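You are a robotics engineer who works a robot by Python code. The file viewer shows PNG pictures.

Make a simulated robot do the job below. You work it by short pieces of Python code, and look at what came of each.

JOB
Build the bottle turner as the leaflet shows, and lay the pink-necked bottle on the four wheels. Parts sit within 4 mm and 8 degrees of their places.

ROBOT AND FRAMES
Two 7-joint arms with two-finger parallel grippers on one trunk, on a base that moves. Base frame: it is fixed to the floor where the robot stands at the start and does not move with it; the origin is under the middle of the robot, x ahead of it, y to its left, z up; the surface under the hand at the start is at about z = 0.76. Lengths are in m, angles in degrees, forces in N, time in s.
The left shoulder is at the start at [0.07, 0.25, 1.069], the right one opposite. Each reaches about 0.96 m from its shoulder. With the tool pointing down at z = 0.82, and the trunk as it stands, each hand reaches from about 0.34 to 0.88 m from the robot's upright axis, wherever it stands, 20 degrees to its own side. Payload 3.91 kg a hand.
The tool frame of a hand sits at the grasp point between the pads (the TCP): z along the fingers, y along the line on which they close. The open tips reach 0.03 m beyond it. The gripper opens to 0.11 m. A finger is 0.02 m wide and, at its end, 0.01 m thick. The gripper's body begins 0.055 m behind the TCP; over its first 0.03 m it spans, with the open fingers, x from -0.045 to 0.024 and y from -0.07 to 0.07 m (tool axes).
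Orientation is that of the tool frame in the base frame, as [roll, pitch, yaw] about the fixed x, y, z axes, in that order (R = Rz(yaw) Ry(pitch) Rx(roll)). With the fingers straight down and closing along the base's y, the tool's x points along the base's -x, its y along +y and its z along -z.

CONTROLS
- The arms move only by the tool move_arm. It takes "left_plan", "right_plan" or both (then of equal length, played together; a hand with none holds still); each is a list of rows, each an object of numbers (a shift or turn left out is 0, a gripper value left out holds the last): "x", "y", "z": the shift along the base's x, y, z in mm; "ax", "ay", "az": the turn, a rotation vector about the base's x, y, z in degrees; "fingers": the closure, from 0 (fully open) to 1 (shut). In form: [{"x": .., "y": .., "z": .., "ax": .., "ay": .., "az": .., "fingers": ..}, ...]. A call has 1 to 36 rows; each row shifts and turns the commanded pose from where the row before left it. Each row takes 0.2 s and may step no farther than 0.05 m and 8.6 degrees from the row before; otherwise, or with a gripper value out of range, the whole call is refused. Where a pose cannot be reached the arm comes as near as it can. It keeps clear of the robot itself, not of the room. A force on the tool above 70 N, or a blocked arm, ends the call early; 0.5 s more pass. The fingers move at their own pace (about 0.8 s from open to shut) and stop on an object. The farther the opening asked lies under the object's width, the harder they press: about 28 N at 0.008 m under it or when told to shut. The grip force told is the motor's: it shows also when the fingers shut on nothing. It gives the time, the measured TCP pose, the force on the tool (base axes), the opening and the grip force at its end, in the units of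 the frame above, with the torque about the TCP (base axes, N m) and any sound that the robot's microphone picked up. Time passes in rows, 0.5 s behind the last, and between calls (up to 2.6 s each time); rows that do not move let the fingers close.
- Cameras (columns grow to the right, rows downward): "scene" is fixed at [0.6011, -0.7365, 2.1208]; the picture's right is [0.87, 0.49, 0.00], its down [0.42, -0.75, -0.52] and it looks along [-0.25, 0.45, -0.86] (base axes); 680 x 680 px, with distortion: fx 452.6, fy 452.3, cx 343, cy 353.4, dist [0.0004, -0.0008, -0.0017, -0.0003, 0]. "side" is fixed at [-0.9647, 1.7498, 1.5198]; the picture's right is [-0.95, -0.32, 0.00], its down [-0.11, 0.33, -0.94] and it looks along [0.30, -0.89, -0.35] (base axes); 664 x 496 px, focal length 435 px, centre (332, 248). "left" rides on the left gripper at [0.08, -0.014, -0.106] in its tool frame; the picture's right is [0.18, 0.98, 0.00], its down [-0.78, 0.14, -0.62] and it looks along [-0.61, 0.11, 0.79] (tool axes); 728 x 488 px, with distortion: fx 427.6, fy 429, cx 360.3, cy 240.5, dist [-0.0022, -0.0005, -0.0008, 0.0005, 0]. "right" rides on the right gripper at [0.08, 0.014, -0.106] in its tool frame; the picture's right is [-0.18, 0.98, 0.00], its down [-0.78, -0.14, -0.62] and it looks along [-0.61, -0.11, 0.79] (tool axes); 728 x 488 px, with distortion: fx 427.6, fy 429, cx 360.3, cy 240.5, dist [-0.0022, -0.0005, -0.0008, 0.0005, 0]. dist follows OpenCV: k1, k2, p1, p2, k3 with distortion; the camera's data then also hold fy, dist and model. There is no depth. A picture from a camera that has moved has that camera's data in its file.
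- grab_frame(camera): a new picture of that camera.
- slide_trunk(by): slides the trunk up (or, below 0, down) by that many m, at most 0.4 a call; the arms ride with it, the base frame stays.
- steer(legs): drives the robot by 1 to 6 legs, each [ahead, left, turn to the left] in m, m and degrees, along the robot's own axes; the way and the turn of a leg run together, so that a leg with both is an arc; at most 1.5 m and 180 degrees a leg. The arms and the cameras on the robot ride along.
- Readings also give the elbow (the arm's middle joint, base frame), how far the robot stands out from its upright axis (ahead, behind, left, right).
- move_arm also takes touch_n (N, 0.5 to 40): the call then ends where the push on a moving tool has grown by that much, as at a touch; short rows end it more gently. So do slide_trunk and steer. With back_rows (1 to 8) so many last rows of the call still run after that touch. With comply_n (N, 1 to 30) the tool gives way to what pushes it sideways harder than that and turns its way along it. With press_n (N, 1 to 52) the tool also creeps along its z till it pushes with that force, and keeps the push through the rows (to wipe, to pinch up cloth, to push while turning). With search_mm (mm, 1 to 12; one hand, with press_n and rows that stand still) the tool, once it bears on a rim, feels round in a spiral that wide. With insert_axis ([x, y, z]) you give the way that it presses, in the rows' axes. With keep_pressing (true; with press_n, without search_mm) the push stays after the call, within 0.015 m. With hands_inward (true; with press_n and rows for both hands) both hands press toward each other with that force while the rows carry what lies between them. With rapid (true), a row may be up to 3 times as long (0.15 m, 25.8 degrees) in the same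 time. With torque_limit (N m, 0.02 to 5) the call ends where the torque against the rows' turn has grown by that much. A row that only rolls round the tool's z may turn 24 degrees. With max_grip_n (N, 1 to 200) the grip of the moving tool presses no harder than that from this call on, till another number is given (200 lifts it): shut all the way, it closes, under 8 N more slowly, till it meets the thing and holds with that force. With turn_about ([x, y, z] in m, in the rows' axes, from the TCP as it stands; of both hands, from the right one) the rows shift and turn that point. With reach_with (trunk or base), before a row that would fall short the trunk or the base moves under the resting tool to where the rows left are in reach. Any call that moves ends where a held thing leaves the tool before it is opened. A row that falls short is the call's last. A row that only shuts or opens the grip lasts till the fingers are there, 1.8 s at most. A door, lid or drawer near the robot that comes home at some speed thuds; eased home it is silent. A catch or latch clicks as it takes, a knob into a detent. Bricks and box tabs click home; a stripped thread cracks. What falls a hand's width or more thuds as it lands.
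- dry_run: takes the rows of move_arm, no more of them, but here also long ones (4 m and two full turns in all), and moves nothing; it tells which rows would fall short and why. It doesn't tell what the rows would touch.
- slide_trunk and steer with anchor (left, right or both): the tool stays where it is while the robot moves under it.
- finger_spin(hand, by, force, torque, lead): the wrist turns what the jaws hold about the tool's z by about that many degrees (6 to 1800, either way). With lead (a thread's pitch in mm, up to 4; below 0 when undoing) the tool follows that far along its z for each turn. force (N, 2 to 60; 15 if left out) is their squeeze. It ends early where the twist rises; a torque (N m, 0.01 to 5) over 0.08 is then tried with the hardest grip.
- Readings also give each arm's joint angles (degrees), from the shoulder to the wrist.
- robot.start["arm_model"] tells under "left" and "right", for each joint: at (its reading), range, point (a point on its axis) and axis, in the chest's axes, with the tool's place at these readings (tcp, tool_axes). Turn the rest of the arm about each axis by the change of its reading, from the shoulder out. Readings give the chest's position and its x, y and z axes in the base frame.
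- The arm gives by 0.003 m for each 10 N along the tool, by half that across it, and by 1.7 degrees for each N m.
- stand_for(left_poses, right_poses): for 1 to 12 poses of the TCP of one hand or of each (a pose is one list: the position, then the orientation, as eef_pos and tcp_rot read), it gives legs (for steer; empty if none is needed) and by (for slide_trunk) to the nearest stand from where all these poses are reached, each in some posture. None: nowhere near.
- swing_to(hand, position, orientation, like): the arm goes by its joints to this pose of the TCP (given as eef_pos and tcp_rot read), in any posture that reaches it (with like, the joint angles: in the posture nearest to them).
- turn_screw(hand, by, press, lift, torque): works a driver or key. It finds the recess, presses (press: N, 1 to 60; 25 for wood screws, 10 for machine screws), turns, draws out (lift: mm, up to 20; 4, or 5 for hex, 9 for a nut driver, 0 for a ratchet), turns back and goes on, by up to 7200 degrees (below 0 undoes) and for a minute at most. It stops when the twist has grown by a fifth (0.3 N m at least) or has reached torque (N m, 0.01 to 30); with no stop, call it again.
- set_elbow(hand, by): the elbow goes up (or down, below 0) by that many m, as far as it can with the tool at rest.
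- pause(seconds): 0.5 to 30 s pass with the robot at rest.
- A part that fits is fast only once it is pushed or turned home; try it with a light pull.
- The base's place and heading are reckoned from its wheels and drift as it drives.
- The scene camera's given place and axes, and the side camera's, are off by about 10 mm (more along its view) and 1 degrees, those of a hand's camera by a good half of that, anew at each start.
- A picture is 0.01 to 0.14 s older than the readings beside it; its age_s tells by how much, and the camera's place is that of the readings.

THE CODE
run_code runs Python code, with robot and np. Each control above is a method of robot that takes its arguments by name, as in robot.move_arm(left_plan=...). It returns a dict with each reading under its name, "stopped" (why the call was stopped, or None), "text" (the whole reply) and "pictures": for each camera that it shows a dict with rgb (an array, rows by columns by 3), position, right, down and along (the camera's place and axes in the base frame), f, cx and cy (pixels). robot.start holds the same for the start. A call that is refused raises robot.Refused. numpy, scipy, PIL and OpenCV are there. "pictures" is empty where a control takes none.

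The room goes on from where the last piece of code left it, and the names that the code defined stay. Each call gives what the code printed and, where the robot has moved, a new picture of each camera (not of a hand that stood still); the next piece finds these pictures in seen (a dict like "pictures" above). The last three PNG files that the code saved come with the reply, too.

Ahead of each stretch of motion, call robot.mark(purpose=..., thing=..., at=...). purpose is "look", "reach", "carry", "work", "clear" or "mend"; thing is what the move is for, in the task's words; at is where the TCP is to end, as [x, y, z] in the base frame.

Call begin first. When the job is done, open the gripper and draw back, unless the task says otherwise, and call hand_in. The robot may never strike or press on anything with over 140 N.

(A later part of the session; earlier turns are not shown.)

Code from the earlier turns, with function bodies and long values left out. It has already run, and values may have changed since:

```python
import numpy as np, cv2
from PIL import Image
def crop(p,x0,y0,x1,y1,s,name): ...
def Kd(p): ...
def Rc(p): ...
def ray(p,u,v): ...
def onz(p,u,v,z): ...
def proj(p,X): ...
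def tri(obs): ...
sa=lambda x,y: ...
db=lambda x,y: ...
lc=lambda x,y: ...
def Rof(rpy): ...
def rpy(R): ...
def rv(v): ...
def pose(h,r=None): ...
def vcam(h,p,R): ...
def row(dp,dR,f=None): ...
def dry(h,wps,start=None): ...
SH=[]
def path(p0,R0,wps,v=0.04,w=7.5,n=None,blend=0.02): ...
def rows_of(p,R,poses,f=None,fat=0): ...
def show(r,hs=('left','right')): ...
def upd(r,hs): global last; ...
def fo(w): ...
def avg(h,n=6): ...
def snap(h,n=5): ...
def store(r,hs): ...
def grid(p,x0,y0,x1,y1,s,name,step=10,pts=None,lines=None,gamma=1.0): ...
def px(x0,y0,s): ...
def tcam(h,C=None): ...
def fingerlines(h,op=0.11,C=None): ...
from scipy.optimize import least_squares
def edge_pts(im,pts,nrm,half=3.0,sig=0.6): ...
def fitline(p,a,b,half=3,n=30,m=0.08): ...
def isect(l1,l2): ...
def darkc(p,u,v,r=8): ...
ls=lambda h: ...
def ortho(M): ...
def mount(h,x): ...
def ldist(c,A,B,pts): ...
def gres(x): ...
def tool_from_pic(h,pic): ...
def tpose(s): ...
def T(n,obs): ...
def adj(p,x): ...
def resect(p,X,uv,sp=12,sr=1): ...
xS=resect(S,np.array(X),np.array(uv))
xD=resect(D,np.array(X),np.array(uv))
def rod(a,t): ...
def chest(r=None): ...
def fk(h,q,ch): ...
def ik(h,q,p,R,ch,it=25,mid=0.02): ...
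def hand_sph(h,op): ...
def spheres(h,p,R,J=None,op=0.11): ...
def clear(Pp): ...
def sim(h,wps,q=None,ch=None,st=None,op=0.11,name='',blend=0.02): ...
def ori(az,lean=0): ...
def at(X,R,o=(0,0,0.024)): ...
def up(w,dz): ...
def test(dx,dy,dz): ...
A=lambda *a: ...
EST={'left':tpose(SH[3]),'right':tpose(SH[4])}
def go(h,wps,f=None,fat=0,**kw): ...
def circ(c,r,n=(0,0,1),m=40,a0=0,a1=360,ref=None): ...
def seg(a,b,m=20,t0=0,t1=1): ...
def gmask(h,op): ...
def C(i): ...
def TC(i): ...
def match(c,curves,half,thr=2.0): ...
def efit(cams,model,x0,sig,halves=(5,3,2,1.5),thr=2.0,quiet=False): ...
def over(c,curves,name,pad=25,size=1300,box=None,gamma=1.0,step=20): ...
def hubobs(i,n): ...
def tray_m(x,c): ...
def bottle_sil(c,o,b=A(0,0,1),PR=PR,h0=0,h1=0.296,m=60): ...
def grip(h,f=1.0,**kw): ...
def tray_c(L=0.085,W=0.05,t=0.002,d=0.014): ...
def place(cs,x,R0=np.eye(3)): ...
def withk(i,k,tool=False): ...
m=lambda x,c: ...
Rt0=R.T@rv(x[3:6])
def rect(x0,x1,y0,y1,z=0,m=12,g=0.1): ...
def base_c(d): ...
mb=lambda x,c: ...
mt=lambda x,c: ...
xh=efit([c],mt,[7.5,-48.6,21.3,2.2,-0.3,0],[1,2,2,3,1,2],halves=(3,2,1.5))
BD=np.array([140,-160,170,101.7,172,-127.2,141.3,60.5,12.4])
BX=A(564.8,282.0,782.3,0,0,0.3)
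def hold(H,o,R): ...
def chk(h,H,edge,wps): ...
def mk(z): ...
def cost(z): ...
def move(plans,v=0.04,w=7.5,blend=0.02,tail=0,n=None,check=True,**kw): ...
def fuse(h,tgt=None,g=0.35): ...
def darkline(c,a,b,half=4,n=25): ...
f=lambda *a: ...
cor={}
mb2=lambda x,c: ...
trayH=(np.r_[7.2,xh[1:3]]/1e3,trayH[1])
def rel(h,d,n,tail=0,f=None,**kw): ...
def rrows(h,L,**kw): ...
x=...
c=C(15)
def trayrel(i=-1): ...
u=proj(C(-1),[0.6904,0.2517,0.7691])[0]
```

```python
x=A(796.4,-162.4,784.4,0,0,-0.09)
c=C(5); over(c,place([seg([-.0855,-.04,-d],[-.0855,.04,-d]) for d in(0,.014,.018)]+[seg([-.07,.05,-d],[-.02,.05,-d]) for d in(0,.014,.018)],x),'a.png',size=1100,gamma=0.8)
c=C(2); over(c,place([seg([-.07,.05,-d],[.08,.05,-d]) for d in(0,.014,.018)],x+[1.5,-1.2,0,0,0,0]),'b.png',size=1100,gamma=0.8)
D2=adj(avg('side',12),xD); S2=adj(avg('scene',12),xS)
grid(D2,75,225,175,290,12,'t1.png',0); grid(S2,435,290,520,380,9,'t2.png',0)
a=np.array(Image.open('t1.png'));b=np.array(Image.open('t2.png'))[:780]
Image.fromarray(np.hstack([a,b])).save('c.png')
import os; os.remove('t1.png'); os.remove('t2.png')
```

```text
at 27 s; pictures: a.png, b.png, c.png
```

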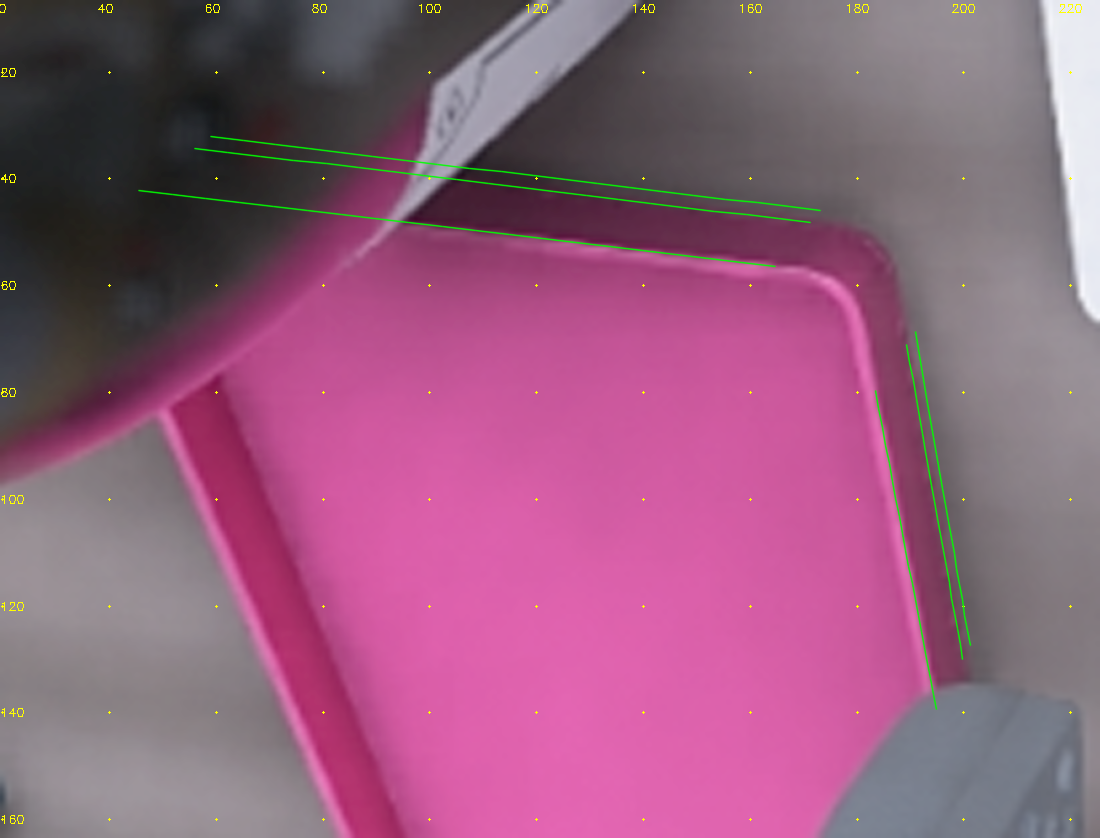

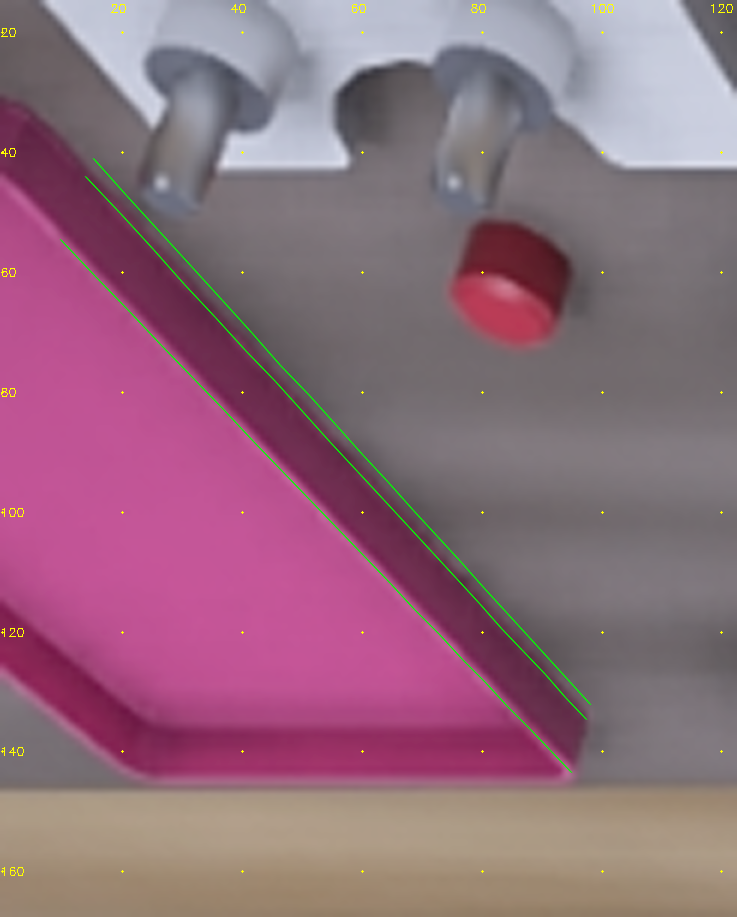

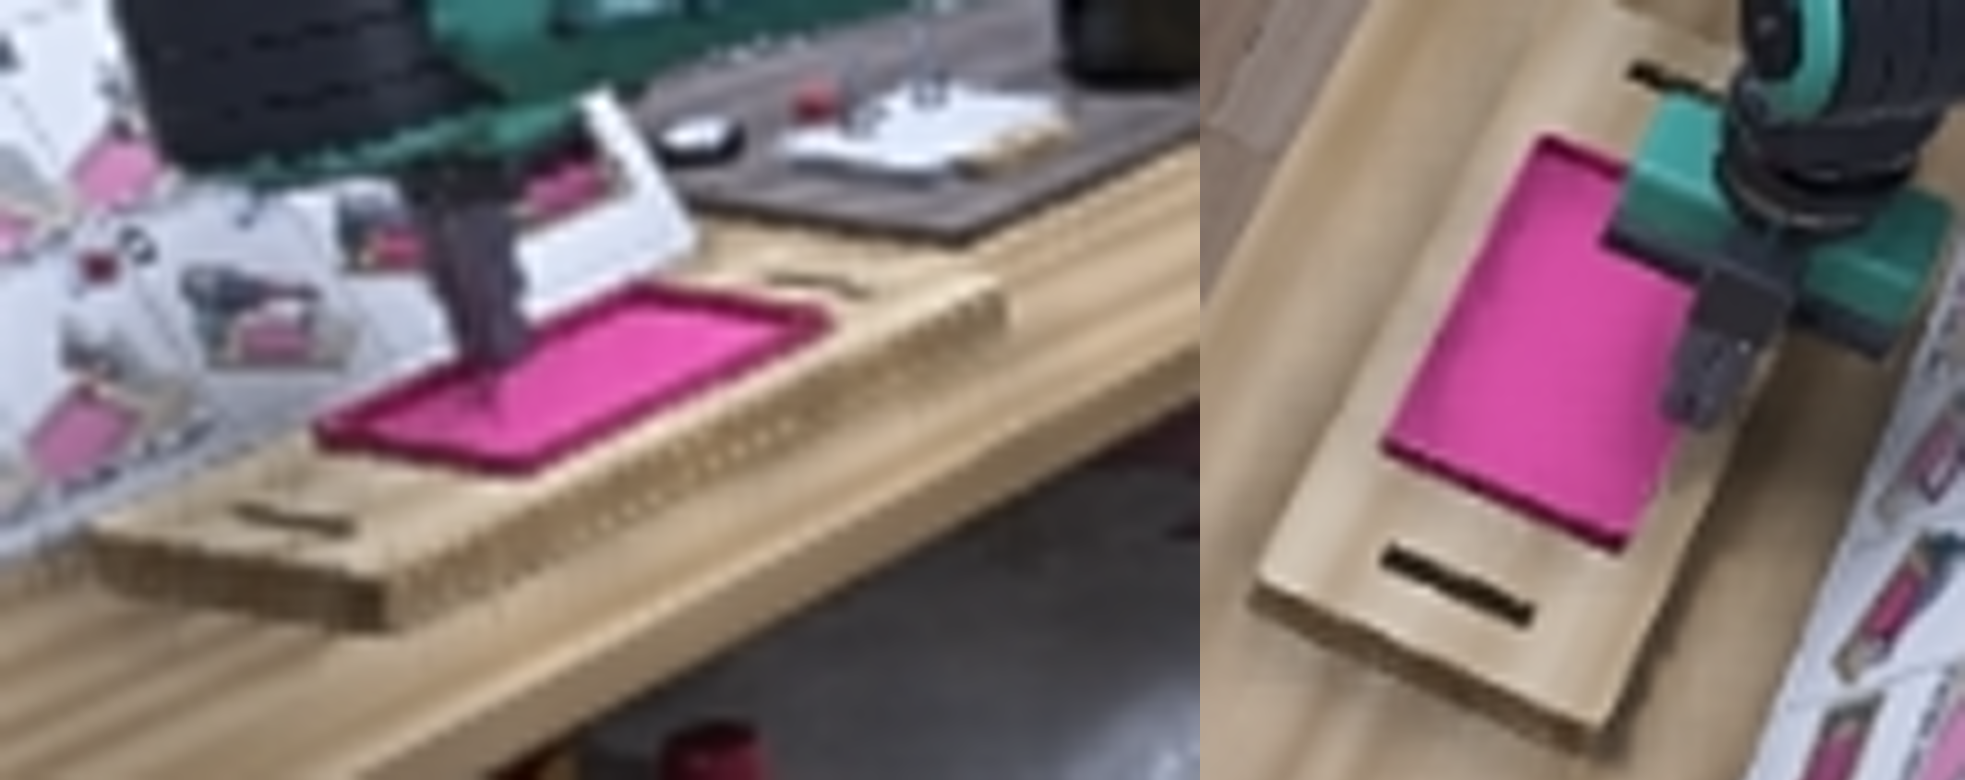

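```python
def gray(c):
    d=dict(c); d['rgb']=np.repeat((c['rgb'].astype(np.float32)@A(.299,.587,.114))[...,None],3,2); return d
def bm(x,c):
    b=base_c(BD); return place(b['sR']+[seg([-.06,-.16,0],[.06,-.16,0],20),seg([-.07,-.15,0],[-.07,.05,0],20)],x)
xs_=efit([gray(S2)],bm,[564.5,282,782.3,0,0,.25],[4,4,.01,.01,.01,.1],halves=(1.5,1.2,1),thr=2)
tm=lambda x,c:place([seg([-.04,-.085,-.014],[.04,-.085,-.014],24),seg([-.04,.085,0],[-.015,.085,0],12),seg([-.05,-.07,0],[-.05,.07,0],24),seg([.05,-.075,0],[.05,-.03,0],12)],x)
xt_=efit([gray(S2)],tm,xs_+[-1,0,14.6,0,0,0],[4,4,.01,.01,.01,.1],halves=(1.2,1,1),thr=2)
print('scene: tray-base',xt_[:2]-xs_[:2])
for k in range(4):
    q,n,ok=match(gray(S2),[tm(xt_,0)[k]],1.0); print(k,ok.sum(),np.round(np.mean([onz(S2,*a,b[2])-b for a,b in zip(q[ok],tm(xt_,0)[k][ok])],0)*1e3,2))
over(S2,bm(xs_,0)+tm(xt_,0),'a.png',pad=6,step=0)
bm2=lambda x,c:place([seg([-.06,.17,0],[.06,.17,0],30)],x)
c=C(16); 
grid(c,110,255,340,325,6,'b.png',10,lines=[proj(TC(16),k) for k in place([tray_c(d=d)['ff'] for d in(0.012,)],xh,Rt0)])
```

```text
fit [565.43 281.9  782.3    0.    -0.     0.23] sd [0.42 0.47 0.01 0.01 0.01 0.1 ] n 88 med px 0.12
fit [565.31 281.22 796.9   -0.    -0.     0.24] sd [0.46 0.6  0.01 0.01 0.01 0.1 ] n 66 med px 0.10
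scene: tray-base [-0.1254 -0.683 ]
0 24 [-0.01  0.21 -0.  ]
1 7 [ 0.18 -2.89 -0.  ]
2 24 [ 0.14 -0.01 -0.  ]
3 11 [-0.67  0.03 -0.  ]
at 27 s; pictures: a.png, b.png
```

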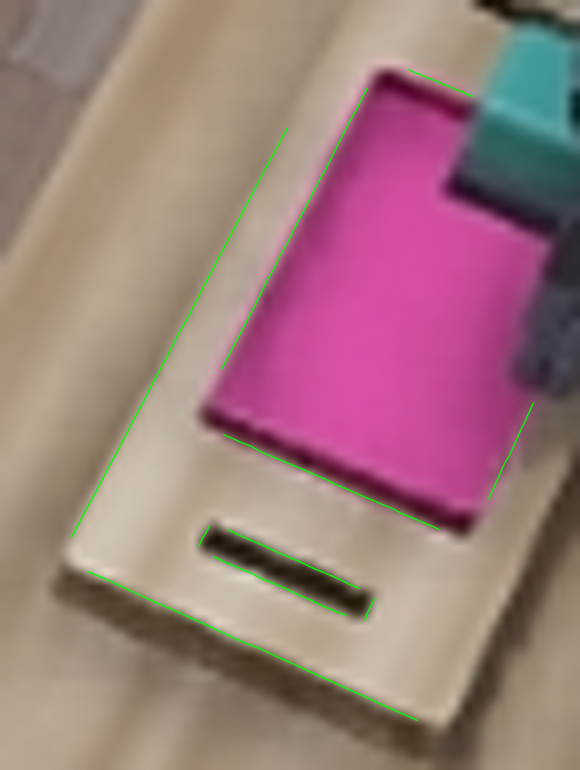

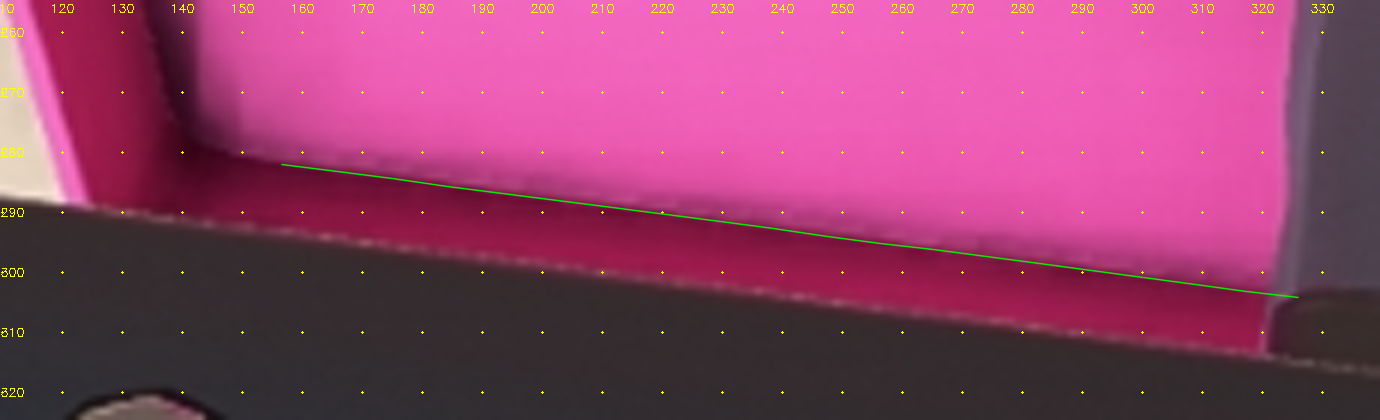

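```python
r=rrows('left',[(1.2,1.1,0),(0,0,0),(0,0,-1.2),(0,0,-1.2),(0,0,-1.2),(0,0,0),(0,0,0),(0,0,0)])
SH[-1]['fit']=EST['left']=tpose(SH[-1])
trayrel()
c=withk(-1,['ro','ri','lo','li','ff','rf'],True); xh2=efit([c],mt,xh,[1,2,2,3,1,2],halves=(3,2,1.5))
```

```text
t 28.8 stopped: None base [0.0705, -0.0226, 0.0] chest z 1.0682
  left [0.6135, 0.2771, 0.8174] [179.9, 5.4, 90.6] F [-3.0, -1.3, 8.9] T [-0.02, 0.03, 0.04] op 0.0011 g 27.9 
    q [83.0, 59.9, -90.5, 109.1, 87.9, -80.7, -40.4] elb [0.3576, 0.5628, 1.0399]
  * left_mean force [-2.24, -2.13, 8.33]
  * right_mean force [-0.03, -0.25, -0.09]
  * left joints allow a turn about the tool's z of [130.0, -210.0]
shot 17 left
   left err mm [ 0.6 -0.8  3.1] deg [ 0.02 -0.01  0.14]
fit [564.24 282.   784.33  -0.     0.     0.31] sd [0.06 0.01 0.13 0.01 0.01 0.12] n 41 med px 0.12
tray-base dx 0.34 dz 11.94 [0.5646 0.2825 0.7963]
fit [  7.1  -48.74  20.24   2.16   0.19   0.18] sd [0.7  0.11 0.3  0.26 0.25 0.14] n 74 med px 0.22
at 29 s; pictures: scene, side
```

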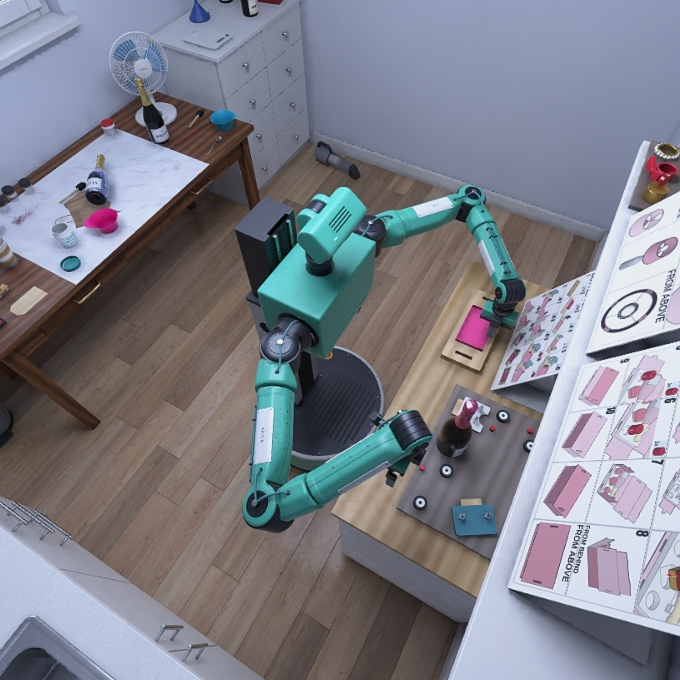

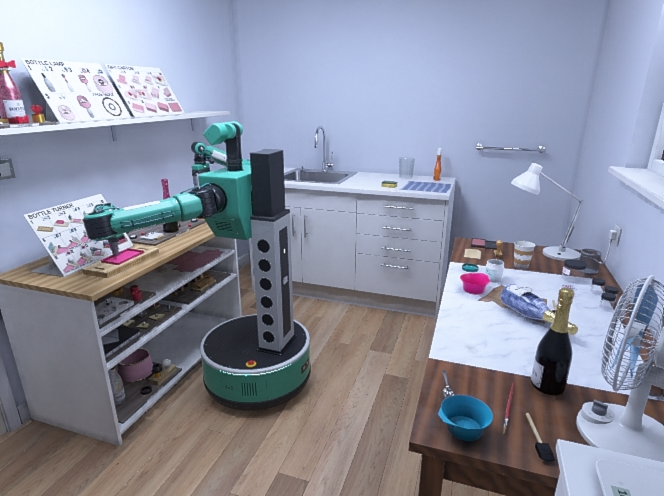

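```python
def lplane(c,u,v):
    o,r=ray(c,u,v); n=A(-np.sin(np.radians(62)),0,np.cos(np.radians(62))); return o+r*((A(0.6904,0.2517,0.7691)-o)@n)/(r@n)
def g8(i):
    g=cv2.cvtColor(SH[i]['pic']['rgb'],cv2.COLOR_RGB2GRAY).astype(np.float32); return np.clip(160*g/(cv2.GaussianBlur(g,(0,0),15)+1),0,255).astype(np.uint8)
ref=16; c=C(ref); mk_=np.zeros((488,728),np.uint8); cv2.fillConvexPoly(mk_,np.array([[640,10],[715,10],[715,340],[490,315]]),255)
f0=cv2.goodFeaturesToTrack(g8(ref),150,0.03,5,mask=mk_); X=np.array([lplane(c,*q[0]) for q in f0])
for i in(13,14,15,17):
    f1,st,_=cv2.calcOpticalFlowPyrLK(g8(ref),g8(i),f0,None,winSize=(13,13),maxLevel=3); ok=st[:,0]==1
    s=least_squares(lambda x:np.r_[((proj(adj(c,x),X[ok])-f1[ok,0])/0.2).ravel(),x[3:]/0.15],np.zeros(6),loss='soft_l1')
    p,R=SH[ref]['fit']; tcp=c['position']+s.x[:3]/1e3+rv(s.x[3:])@(p-c['position'])
    print(i,'vision d',np.round((tcp-p)*1e3,2),np.round(s.x[3:],2),'res',np.median(np.abs(s.fun))*.2,'| readings',np.round((SH[i]['p']-p)*1e3,1),np.round((tool_from_pic('left',SH[i]['pic'])[0]-p)*1e3,1))
ims=[]
for i in(15,16,17):
    grid(C(i),0,0,130,290,4,'a.png',20,gamma=2.2); ims.append(np.array(Image.open('a.png')))
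Image.fromarray(np.hstack(ims)).save('a.png')
```

```text
13 vision d [0.05 1.55 8.05] [ 0.09  0.05 -0.12] res 0.1157090220049497 | readings [0.3 0.2 7.5] [0.1 0.9 6.8]
14 vision d [0.8  0.97 2.58] [ 0.09  0.04 -0.05] res 0.0675114467203457 | readings [ 1.6 -0.4  1.1] [1.2 0.4 1.9]
15 vision d [1.8  2.16 3.06] [ 0.14  0.02 -0.03] res 0.0771710891975772 | readings [3.4 1.  2.3] [2.9 0.7 0.1]
17 vision d [ 0.77  0.37 -0.05] [ 0.03 -0.03  0.04] res 0.03132128652592314 | readings [ 1.9 -0.3 -0.4] [ 1.6  0.9 -0.7]
at 29 s; pictures: a.png
```

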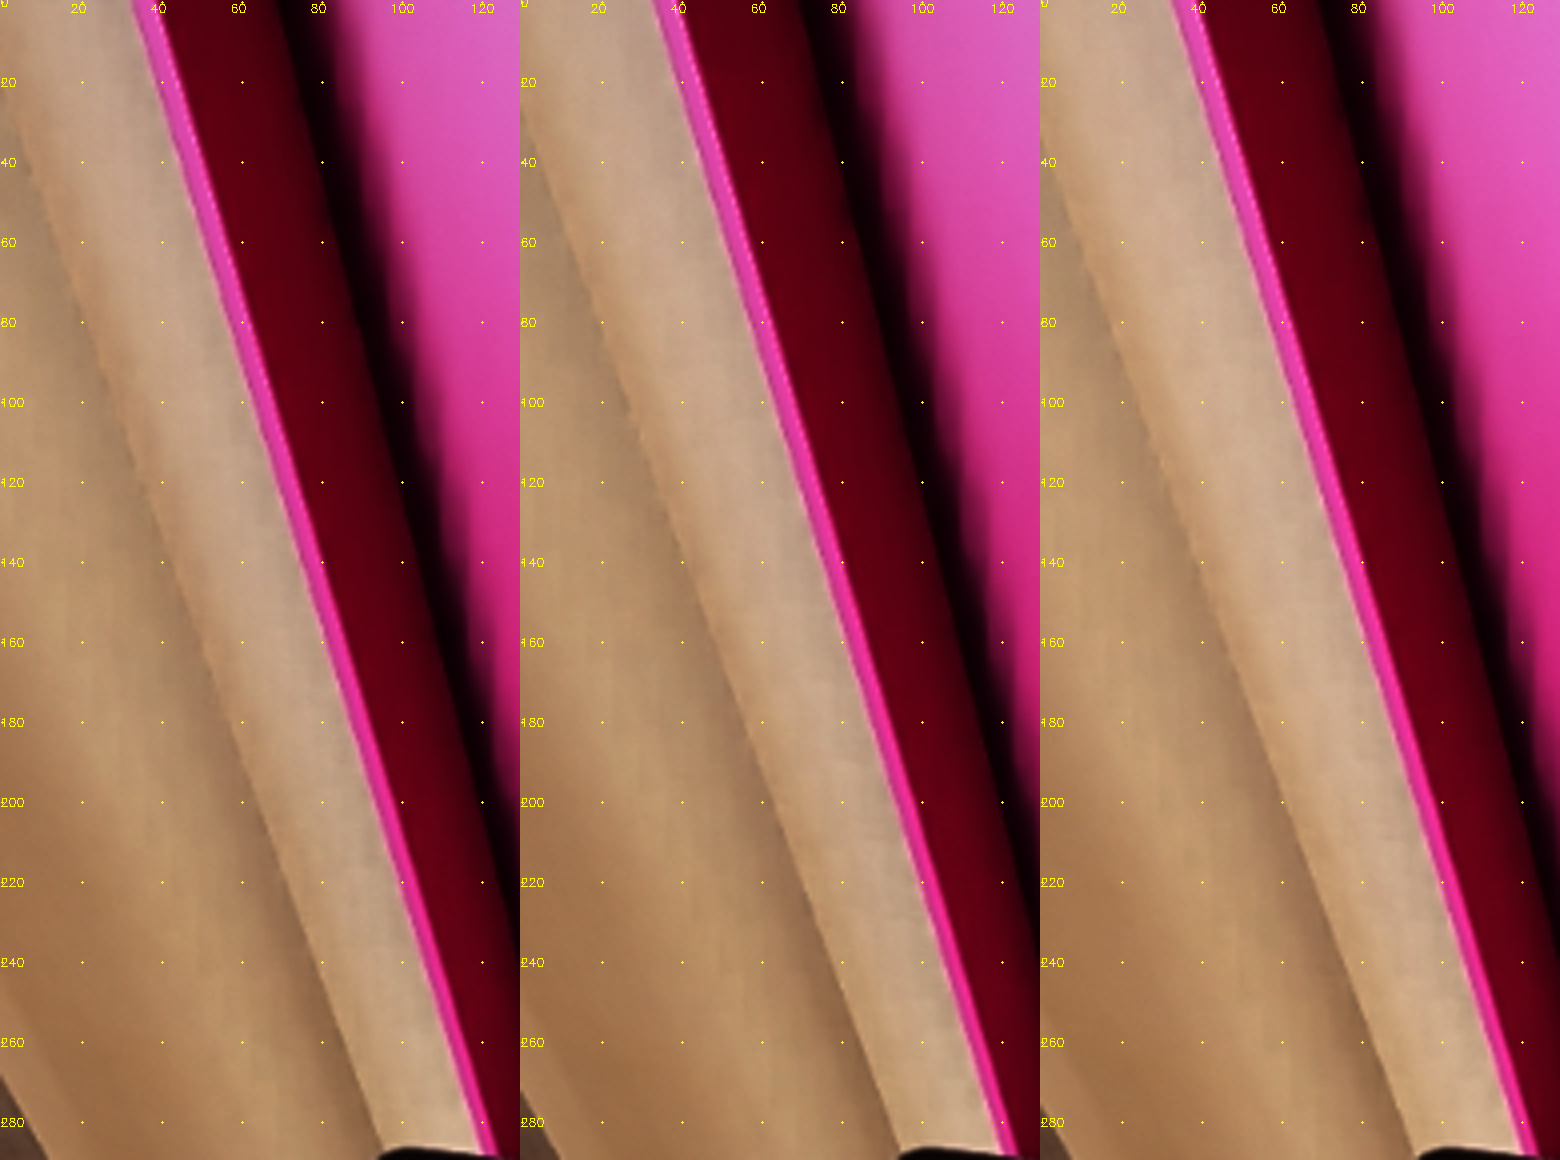

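```python
# plate frame: x = width, y = up (from shoulder), z = normal (pins); origin on the front face at the shoulder's middle
def cyl_sil(c,a,b,r,m=10):
    a=np.array(a,float);b=np.array(b,float); ax=(b-a)/np.linalg.norm(b-a); v=c['position']-a; vp=v-(v@ax)*ax; D_=np.linalg.norm(vp); e=vp/D_; f=np.cross(ax,e); cs=min(r/D_,1)
    return [seg(a+r*(cs*e+s*np.sqrt(1-cs*cs)*f),b+r*(cs*e+s*np.sqrt(1-cs*cs)*f),m) for s in(-1,1)]
def arc(c,o,n,r,a0,a1,m=16):  # angle 0 = side nearest the camera
    return circ(o,r,n,m,a0,a1,ref=c['position']-o)
def plate_c(c,o,R,d,keys):
    W,H,tw,tl,px_,py_,bh,pl_,th=np.array(d)/1e3; T_=lambda k:k@R.T+o; out=[]; n=R[:,2]
    E=dict(l=seg([-W/2,.008,0],[-W/2,H-.008,0]),r=seg([W/2,.008,0],[W/2,H-.008,0]),t=seg([-W/2+.008,H,0],[W/2-.008,H,0]),b=seg([-W/2+.008,0,0],[W/2-.008,0,0]),
      tl=seg([-W/2+.006,H,0],[-.027,H,0],8),tr=seg([.027,H,0],[W/2-.006,H,0],8),
      tb=seg([-tw/2+.004,-tl,0],[tw/2-.004,-tl,0]),t1=seg([-tw/2,-.002,0],[-tw/2,-tl+.004,0],8),t2=seg([tw/2,-.002,0],[tw/2,-tl+.004,0],8))
    for k in keys:
        if k in E: out.append(T_(E[k]))
        elif k[0]=='B' and k[1:] in E: out.append(T_(E[k[1:]]-[0,0,th]))
    for s,j in((-1,'0'),(1,'1')):
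        q=lambda z:T_(A(s*px_,py_,z))
        if 'boss' in keys or 'boss'+j in keys: out.append(arc(c,q(bh),n,0.008,-130,130,24))
        if 'pin' in keys or 'pin'+j in keys: out+=cyl_sil(c,q(bh+.003),q(pl_-.002),0.004)
        if 'tip' in keys or 'tip'+j in keys: out.append(arc(c,q(pl_),n,0.0033,120,240,10))
        if 'bs' in keys or 'bs'+j in keys: out+=cyl_sil(c,q(.002),q(bh-.001),0.008,8)
    return out
TD=A(116,80,60,18,35,28,12,35,12)
def pm(x,c): return plate_c(c,x[:3]/1e3,rv(x[3:6]),x[6:],c['k'])
ks=['l','r','t','b','tb','t1','t2','boss','tip']
cs=[withk(1,ks),withk(4,ks)]
print(tri([(cs[0],396.7,322),(cs[1],413.3,272.3)]),tri([(cs[0],395.8,307.8),(cs[1],412,259.5)]),onz(cs[1],454,309.5,0.817))
xT=efit(cs,pm,np.r_[774,-299.5,782,0,0,211,TD],np.r_[4,4,.3,.01,.01,2,3,3,1,2,2,3,2,2,.01],halves=(4,3,2,1.5))
over(cs[1],pm(xT,cs[1]),'a.png',pad=12,step=10)
WD=A(100,88,60,18,21.3,58,12,35,12)
ks=['l','r','tl','tr','b','tb','t1','t2','boss','tip']
cs=[withk(0,ks),withk(5,ks),withk(2,ks)]
xW=efit(cs[:2],pm,np.r_[628.5,-35.5,782,0,0,-90.5,WD],np.r_[4,4,.3,.01,.01,2,3,3,1,2,2,3,2,2,.01],halves=(4,3,2,1.5))
over(cs[1],pm(xW,cs[1]),'b.png',pad=12,step=10);over(cs[0],pm(xW,cs[0]),'c.png',pad=12,step=10,size=900)
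```

```text
(array([ 0.7529, -0.3494,  0.8231]), [0.0004, 0.0004]) (array([ 0.7583, -0.3492,  0.7981]), [0.0007, 0.0007]) [ 0.819  -0.3117  0.817 ]
fit [ 773.01 -302.7   782.09    0.     -0.    211.84  115.8    79.12   60.33   18.01   35.63   24.81   16.03   34.6    12.  ] sd [0.31 0.19 0.29 0.01 0.01 0.17 0.32 0.3  0.37 0.27 0.32 0.35 0.45 0.55 0.01] n 256 med px 0.19
fit [630.27 -35.97 782.03  -0.    -0.   -89.9   96.11  84.53  61.2   17.72  21.53  56.78  14.16  35.27  12.  ] sd [0.35 0.16 0.27 0.01 0.01 0.14 0.24 0.32 0.62 0.41 0.09 0.39 0.51 0.5  0.01] n 235 med px 0.20
at 29 s; pictures: a.png, b.png, c.png
```

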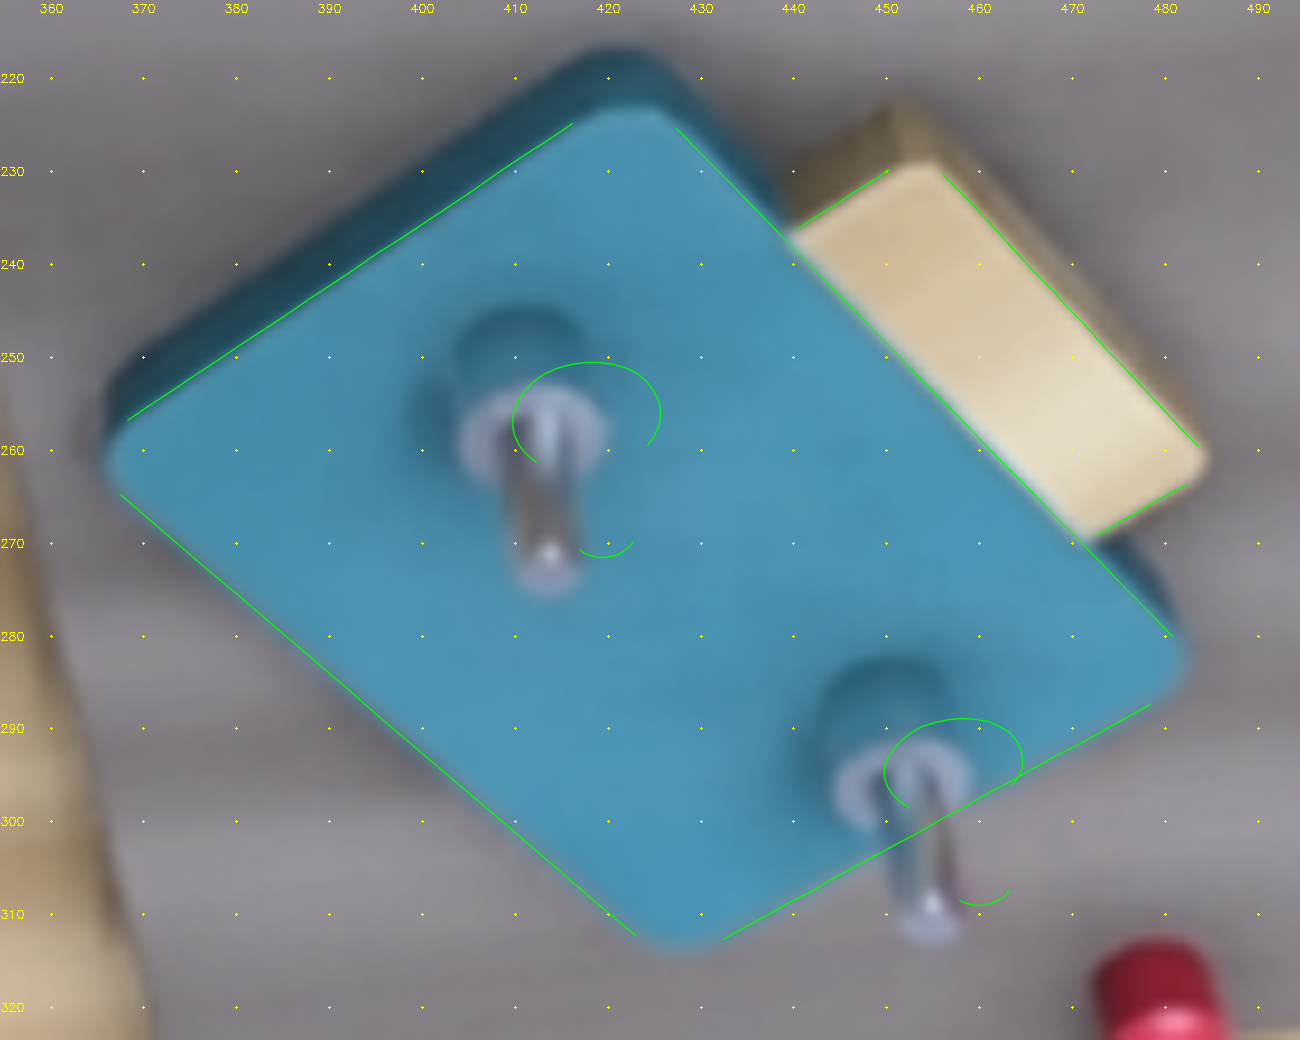

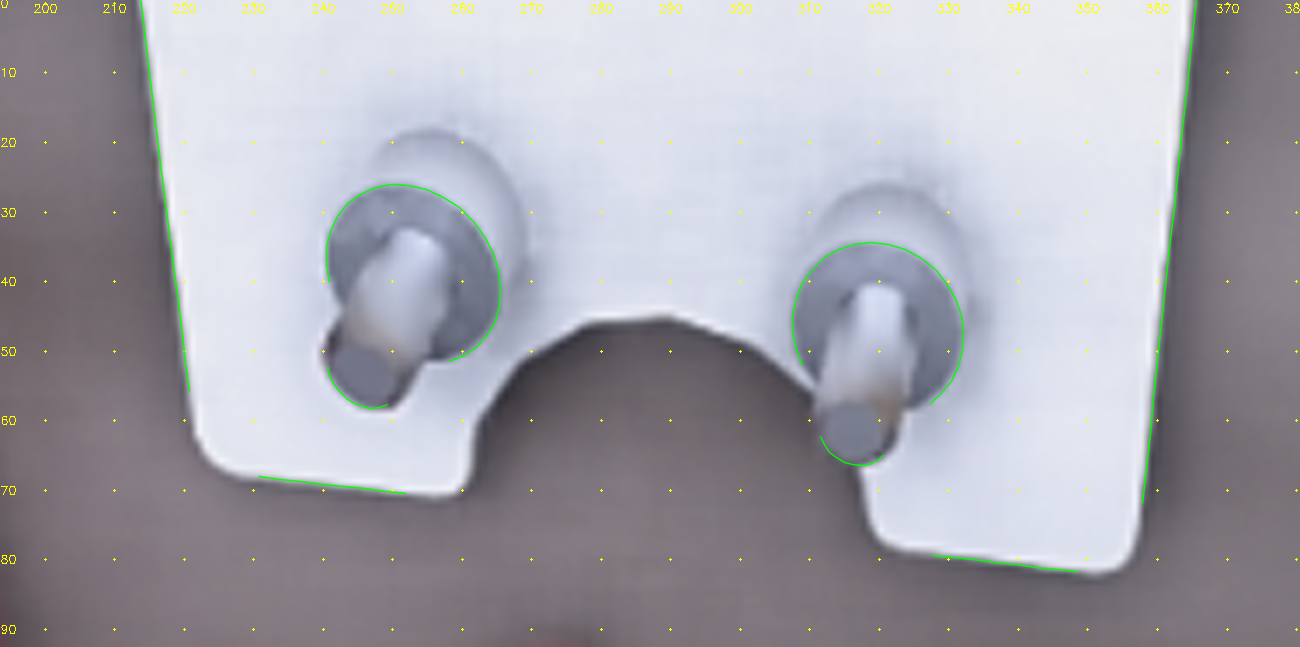

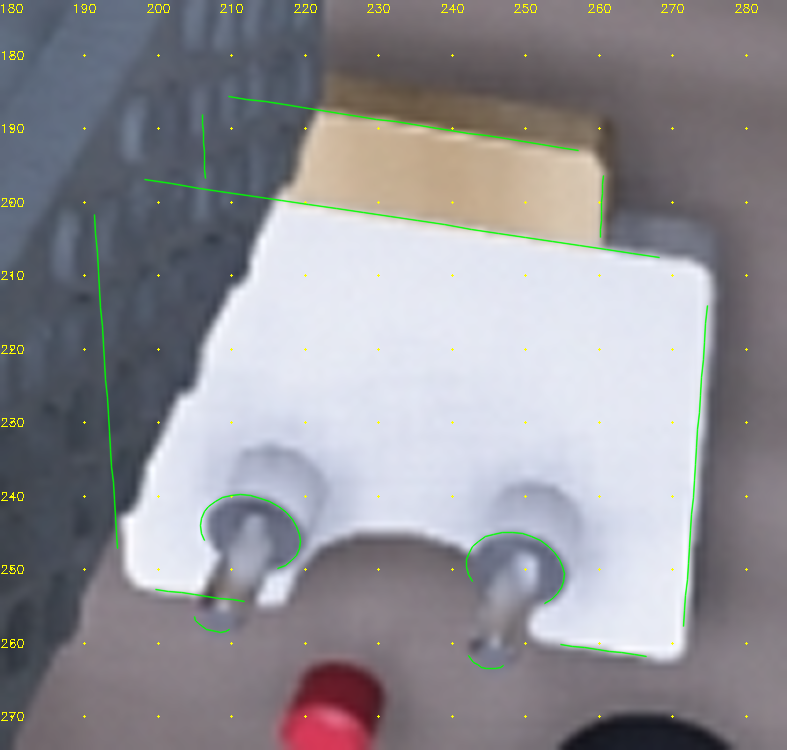

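```python
ks=['l','r','t','b','tb','t1','t2','boss','tip']; cs=[withk(1,ks),withk(4,ks)]
xT=efit(cs[1:],pm,np.r_[772.6,-302,782,0,0,211.8,116,79,60,18,35,32,14.5,36,12],np.r_[4,4,.1,.01,.01,2,3,3,1,2,2,3,1,1,.01],halves=(3,2,1.5))
over(cs[1],pm(xT,cs[1]),'a.png',pad=12,step=10,size=700)
def tealgrip(x,lean=38):
    R=rv(x[3:6]); o=x[:3]/1e3; u=R[:,1]; az=np.degrees(np.arctan2(u[1],u[0]))
    return at(o+R@A(0,x[11]/1e3+0.0007,0.0015),ori(az,lean),(0.0096,0,0.03))
tg=tealgrip(xT); print(tg[0],rpy(tg[1]))
wR=[(A(0.63,-0.385,1.0),ori(100,0)),(A(0.73,-0.375,0.95),ori(10,10)),up(tg,0.06)]
p,R=EST['left']; wL=[(p+[0,0.003,0.045],R),(A(0.575,0.50,0.935),ori(90,5))]
sim('right',wR); sim('left',wL,op=0.03)
print(dry('right',wR)['text'],dry('left',wL)['text'])
```

```text
fit [ 773.04 -302.4   782.      0.     -0.    211.77  115.68   79.26   60.27   17.92   35.91   32.16   14.42   35.73   12.  ] sd [0.19 0.2  0.1  0.01 0.01 0.15 0.33 0.3  0.44 0.27 0.17 0.27 0.29 0.29 0.01] n 181 med px 0.06
[ 0.7961 -0.3396  0.8131] [180.      38.     -58.2335]
         r q [ 88  31 -95  39 -52 101  67] elb [ 0.49 -0.47  1.05] err 0/0 {'bot': 104, 'leaf': 369, 'tab': 78, 'shelf': 118}
         l q [ 93  81 -85 100  96 -96 -70] elb [0.22 0.62 1.07] err 0/0 {'bot': 358, 'leaf': 67, 'tab': 37, 'shelf': 219}
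every row is in reach every row is in reach
at 29 s; pictures: scene, side, a.png
```

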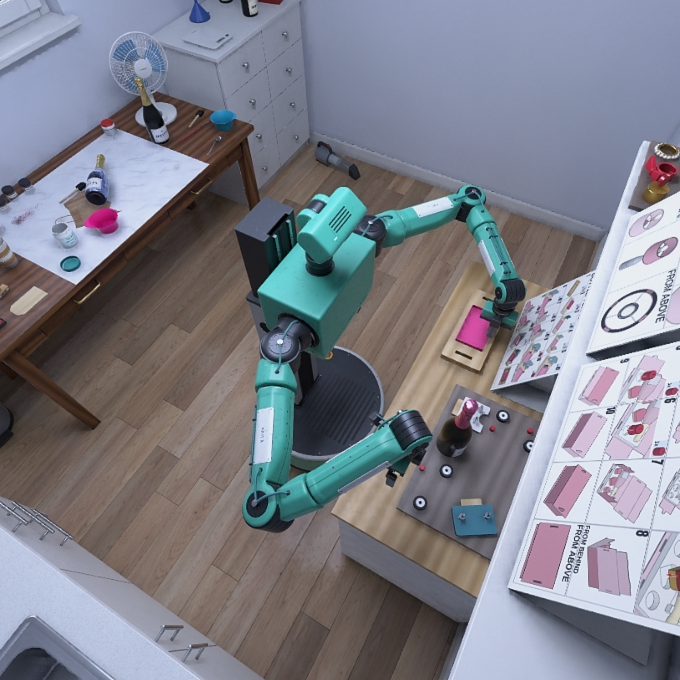

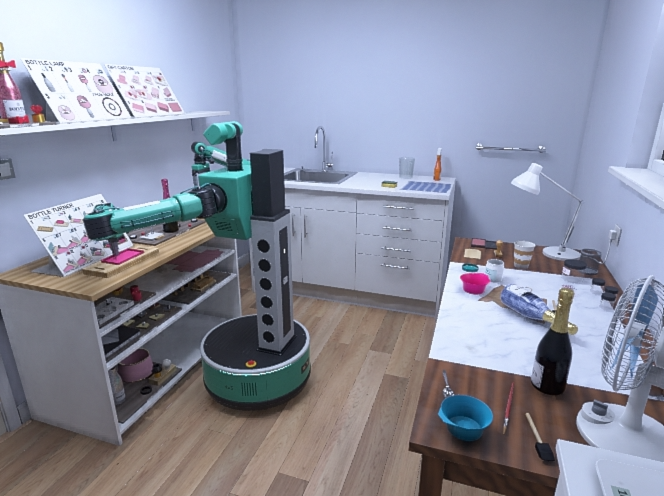

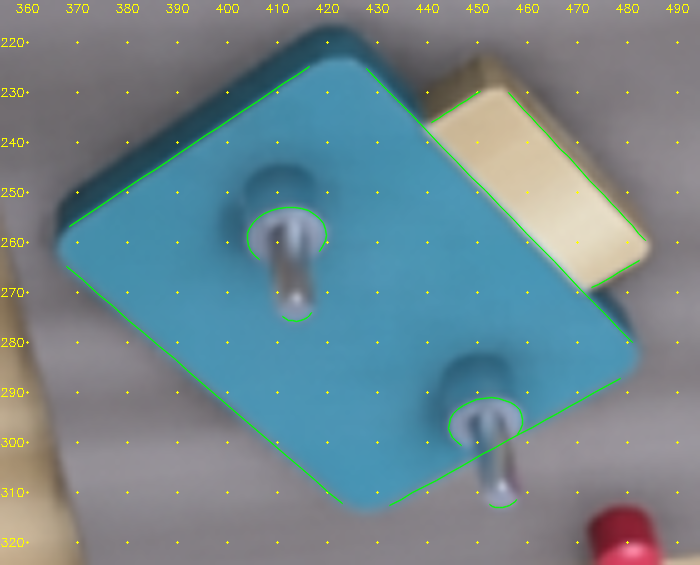

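```python
robot.mark(purpose='clear',thing='pink tray',at=wL[-1][0].tolist())
r=upd(robot.move_arm(left_plan=[dict(z=2.2,x=-0.3,y=-0.4),dict(fingers=fo(0.016)),{}]),['left']); fuse('left')
go('left',wL)
robot.mark(purpose='reach',thing='teal plate',at=tg[0].tolist())
go('right',wR,w=8.3)
```

```text
t 29.7 stopped: None base [0.0706, -0.0226, 0.0] chest z 1.0681
  left [0.6129, 0.2774, 0.8175] [-179.9, 5.2, 90.5] F [-0.5, -0.6, 3.5] T [-0.01, 0.02, 0.0] op 0.0156 g 0.1 
    q [83.0, 60.0, -90.5, 109.1, 87.9, -80.7, -40.4] elb [0.3576, 0.5628, 1.0399]
  * left_mean force [-1.66, -0.79, 4.33]
  * right_mean force [-0.1, 0.12, 0.48]
  * left joints allow a turn about the tool's z of [130.0, -210.0]
shot 18 left
t 32.1 stopped: None base [0.0705, -0.0227, 0.0] chest z 1.0683
  left [0.5753, 0.4991, 0.9329] [179.7, 5.1, 90.0] F [-0.3, 0.2, 0.3] T [-0.01, -0.05, 0.01] op 0.0162 g 0.1 
    q [91.3, 81.5, -83.1, 100.5, 96.3, -95.9, -70.3] elb [0.2185, 0.6178, 1.0729]
  * left joints allow a turn about the tool's z of [100.0, -240.0]
shot 19 left
   left err mm [ 0.1 -0.5 -1.7] deg [-0.09 -0.3  -0.02]
t 39.4 stopped: None base [0.0705, -0.0227, 0.0] chest z 1.0675
  right [0.7974, -0.3397, 0.8733] [-180.0, 38.2, -57.9] F [0.0, -0.7, 0.5] T [-0.01, 0.03, -0.01] op 0.1103 g 0.1 
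    q [84.3, 32.6, -83.2, 41.0, -60.4, 103.2, 70.0] elb [0.4847, -0.4753, 1.037]
  * right joints allow a turn about the tool's z of [100.0, -240.0]
shot 20 right
   right err mm [ 0.7 -0.4  0.4] deg [0.21 0.03 0.28]
at 39 s; pictures: scene, right, left, side
```

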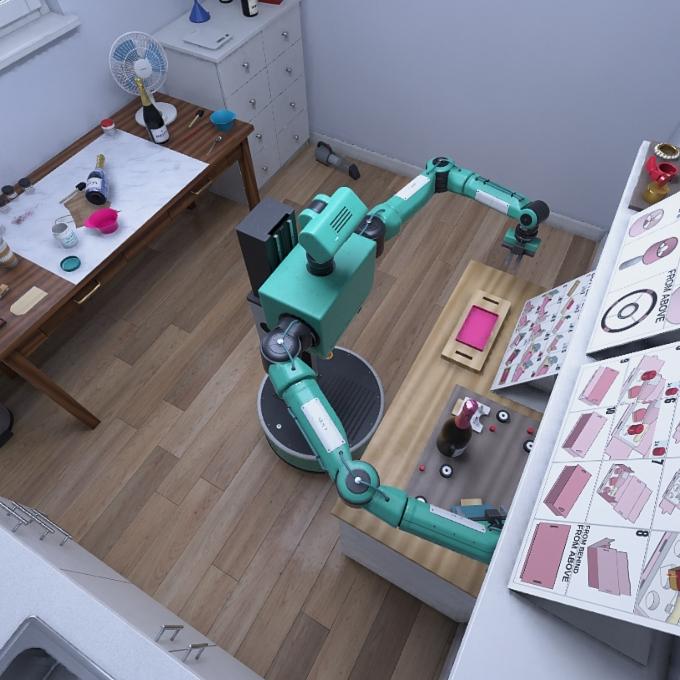

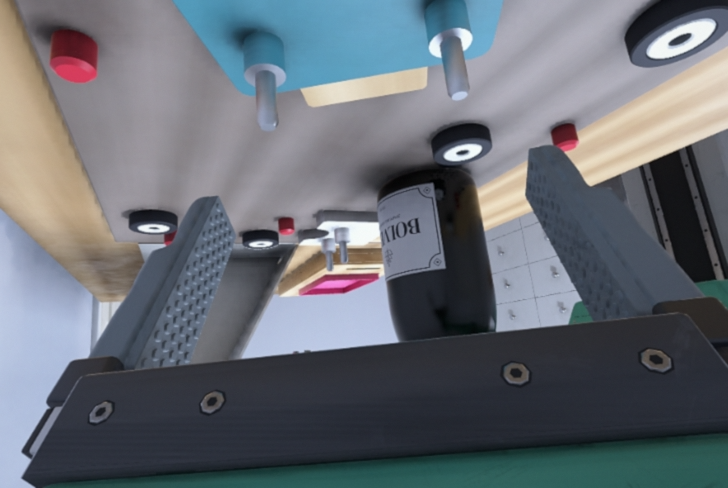

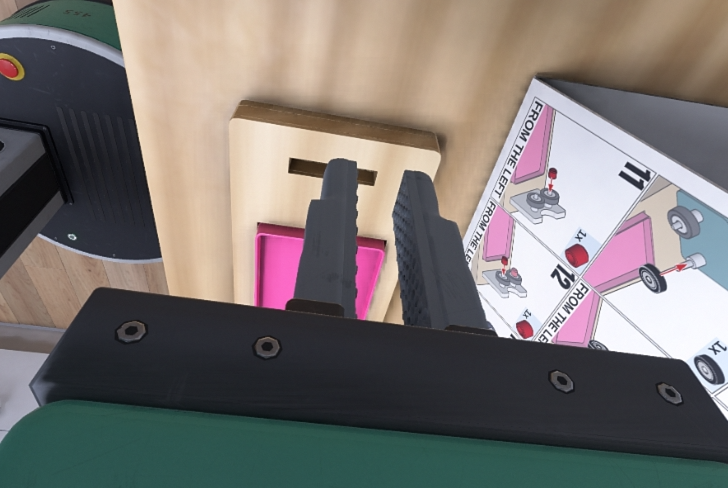

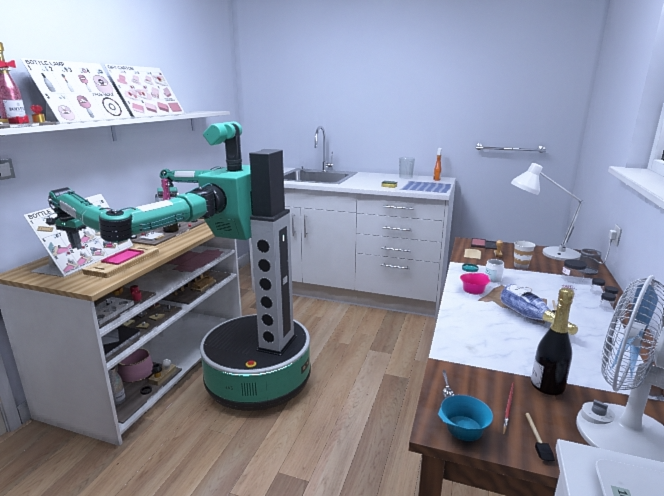

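```python
TD=A(116,79.3,60,18,36,32,14.2,35.7,12)
c=withk(20,['l','r','tb','t1','t2','boss','pin','tip','b'])
x=efit([c],pm,np.r_[xT[:6],TD],np.r_[3,3,3,.15,.15,1,.01,.01,.01,.5,.01,.5,.5,.5,.01],halves=(6,4,3,2,1.5)); xT2=x
over(c,pm(x,c),'a.png',size=1500)
c=withk(19,0)
bm=lambda x,c:place(base_c(BD)['sL']+[seg([-.06,.17,0],[.06,.17,0],30),seg([-.07,.05,0],[-.07,.16,0],20),seg([.07,.05,0],[.07,.16,0],20),seg([-.05,.086,0],[.05,.086,0],20)],x)
xb=efit([c],bm,BX,[3,3,2,.15,.15,.5],halves=(4,3,2,1.5))
tm=lambda x,c:place([seg([-.04,.085,0],[.04,.085,0],24),seg([-.05,-.03,0],[-.05,.075,0],24),seg([.05,-.03,0],[.05,.075,0],24)],x)
xt_=efit([c],tm,xb+[0,0,11,0,0,0],[3,3,3,.1,.1,.5],halves=(2,1.5,1.2)); print(xt_-xb)
over(c,bm(xb,c)+tm(xt_,c),'b.png')
grid(c,245,210,400,280,9,'c.png',0)
```

```text
fit [ 771.98 -300.57  782.09   -0.01   -0.02  211.65  116.     79.3    60.     17.55   36.     32.49   14.44   36.14   12.  ] sd [0.12 0.19 0.13 0.11 0.14 0.1  0.01 0.01 0.01 0.19 0.01 0.25 0.16 0.16 0.01] n 180 med px 0.11
fit [563.96 279.57 784.77  -0.01   0.03   0.4 ] sd [0.27 0.28 0.43 0.13 0.13 0.12] n 95 med px 0.09
fit [564.65 276.29 791.55  -0.02   0.04   0.46] sd [0.19 0.59 0.55 0.1  0.1  0.22] n 41 med px 0.10
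[ 0.6889 -3.2823  6.7771 -0.0026  0.0068  0.0596]
at 39 s; pictures: a.png, b.png, c.png
```

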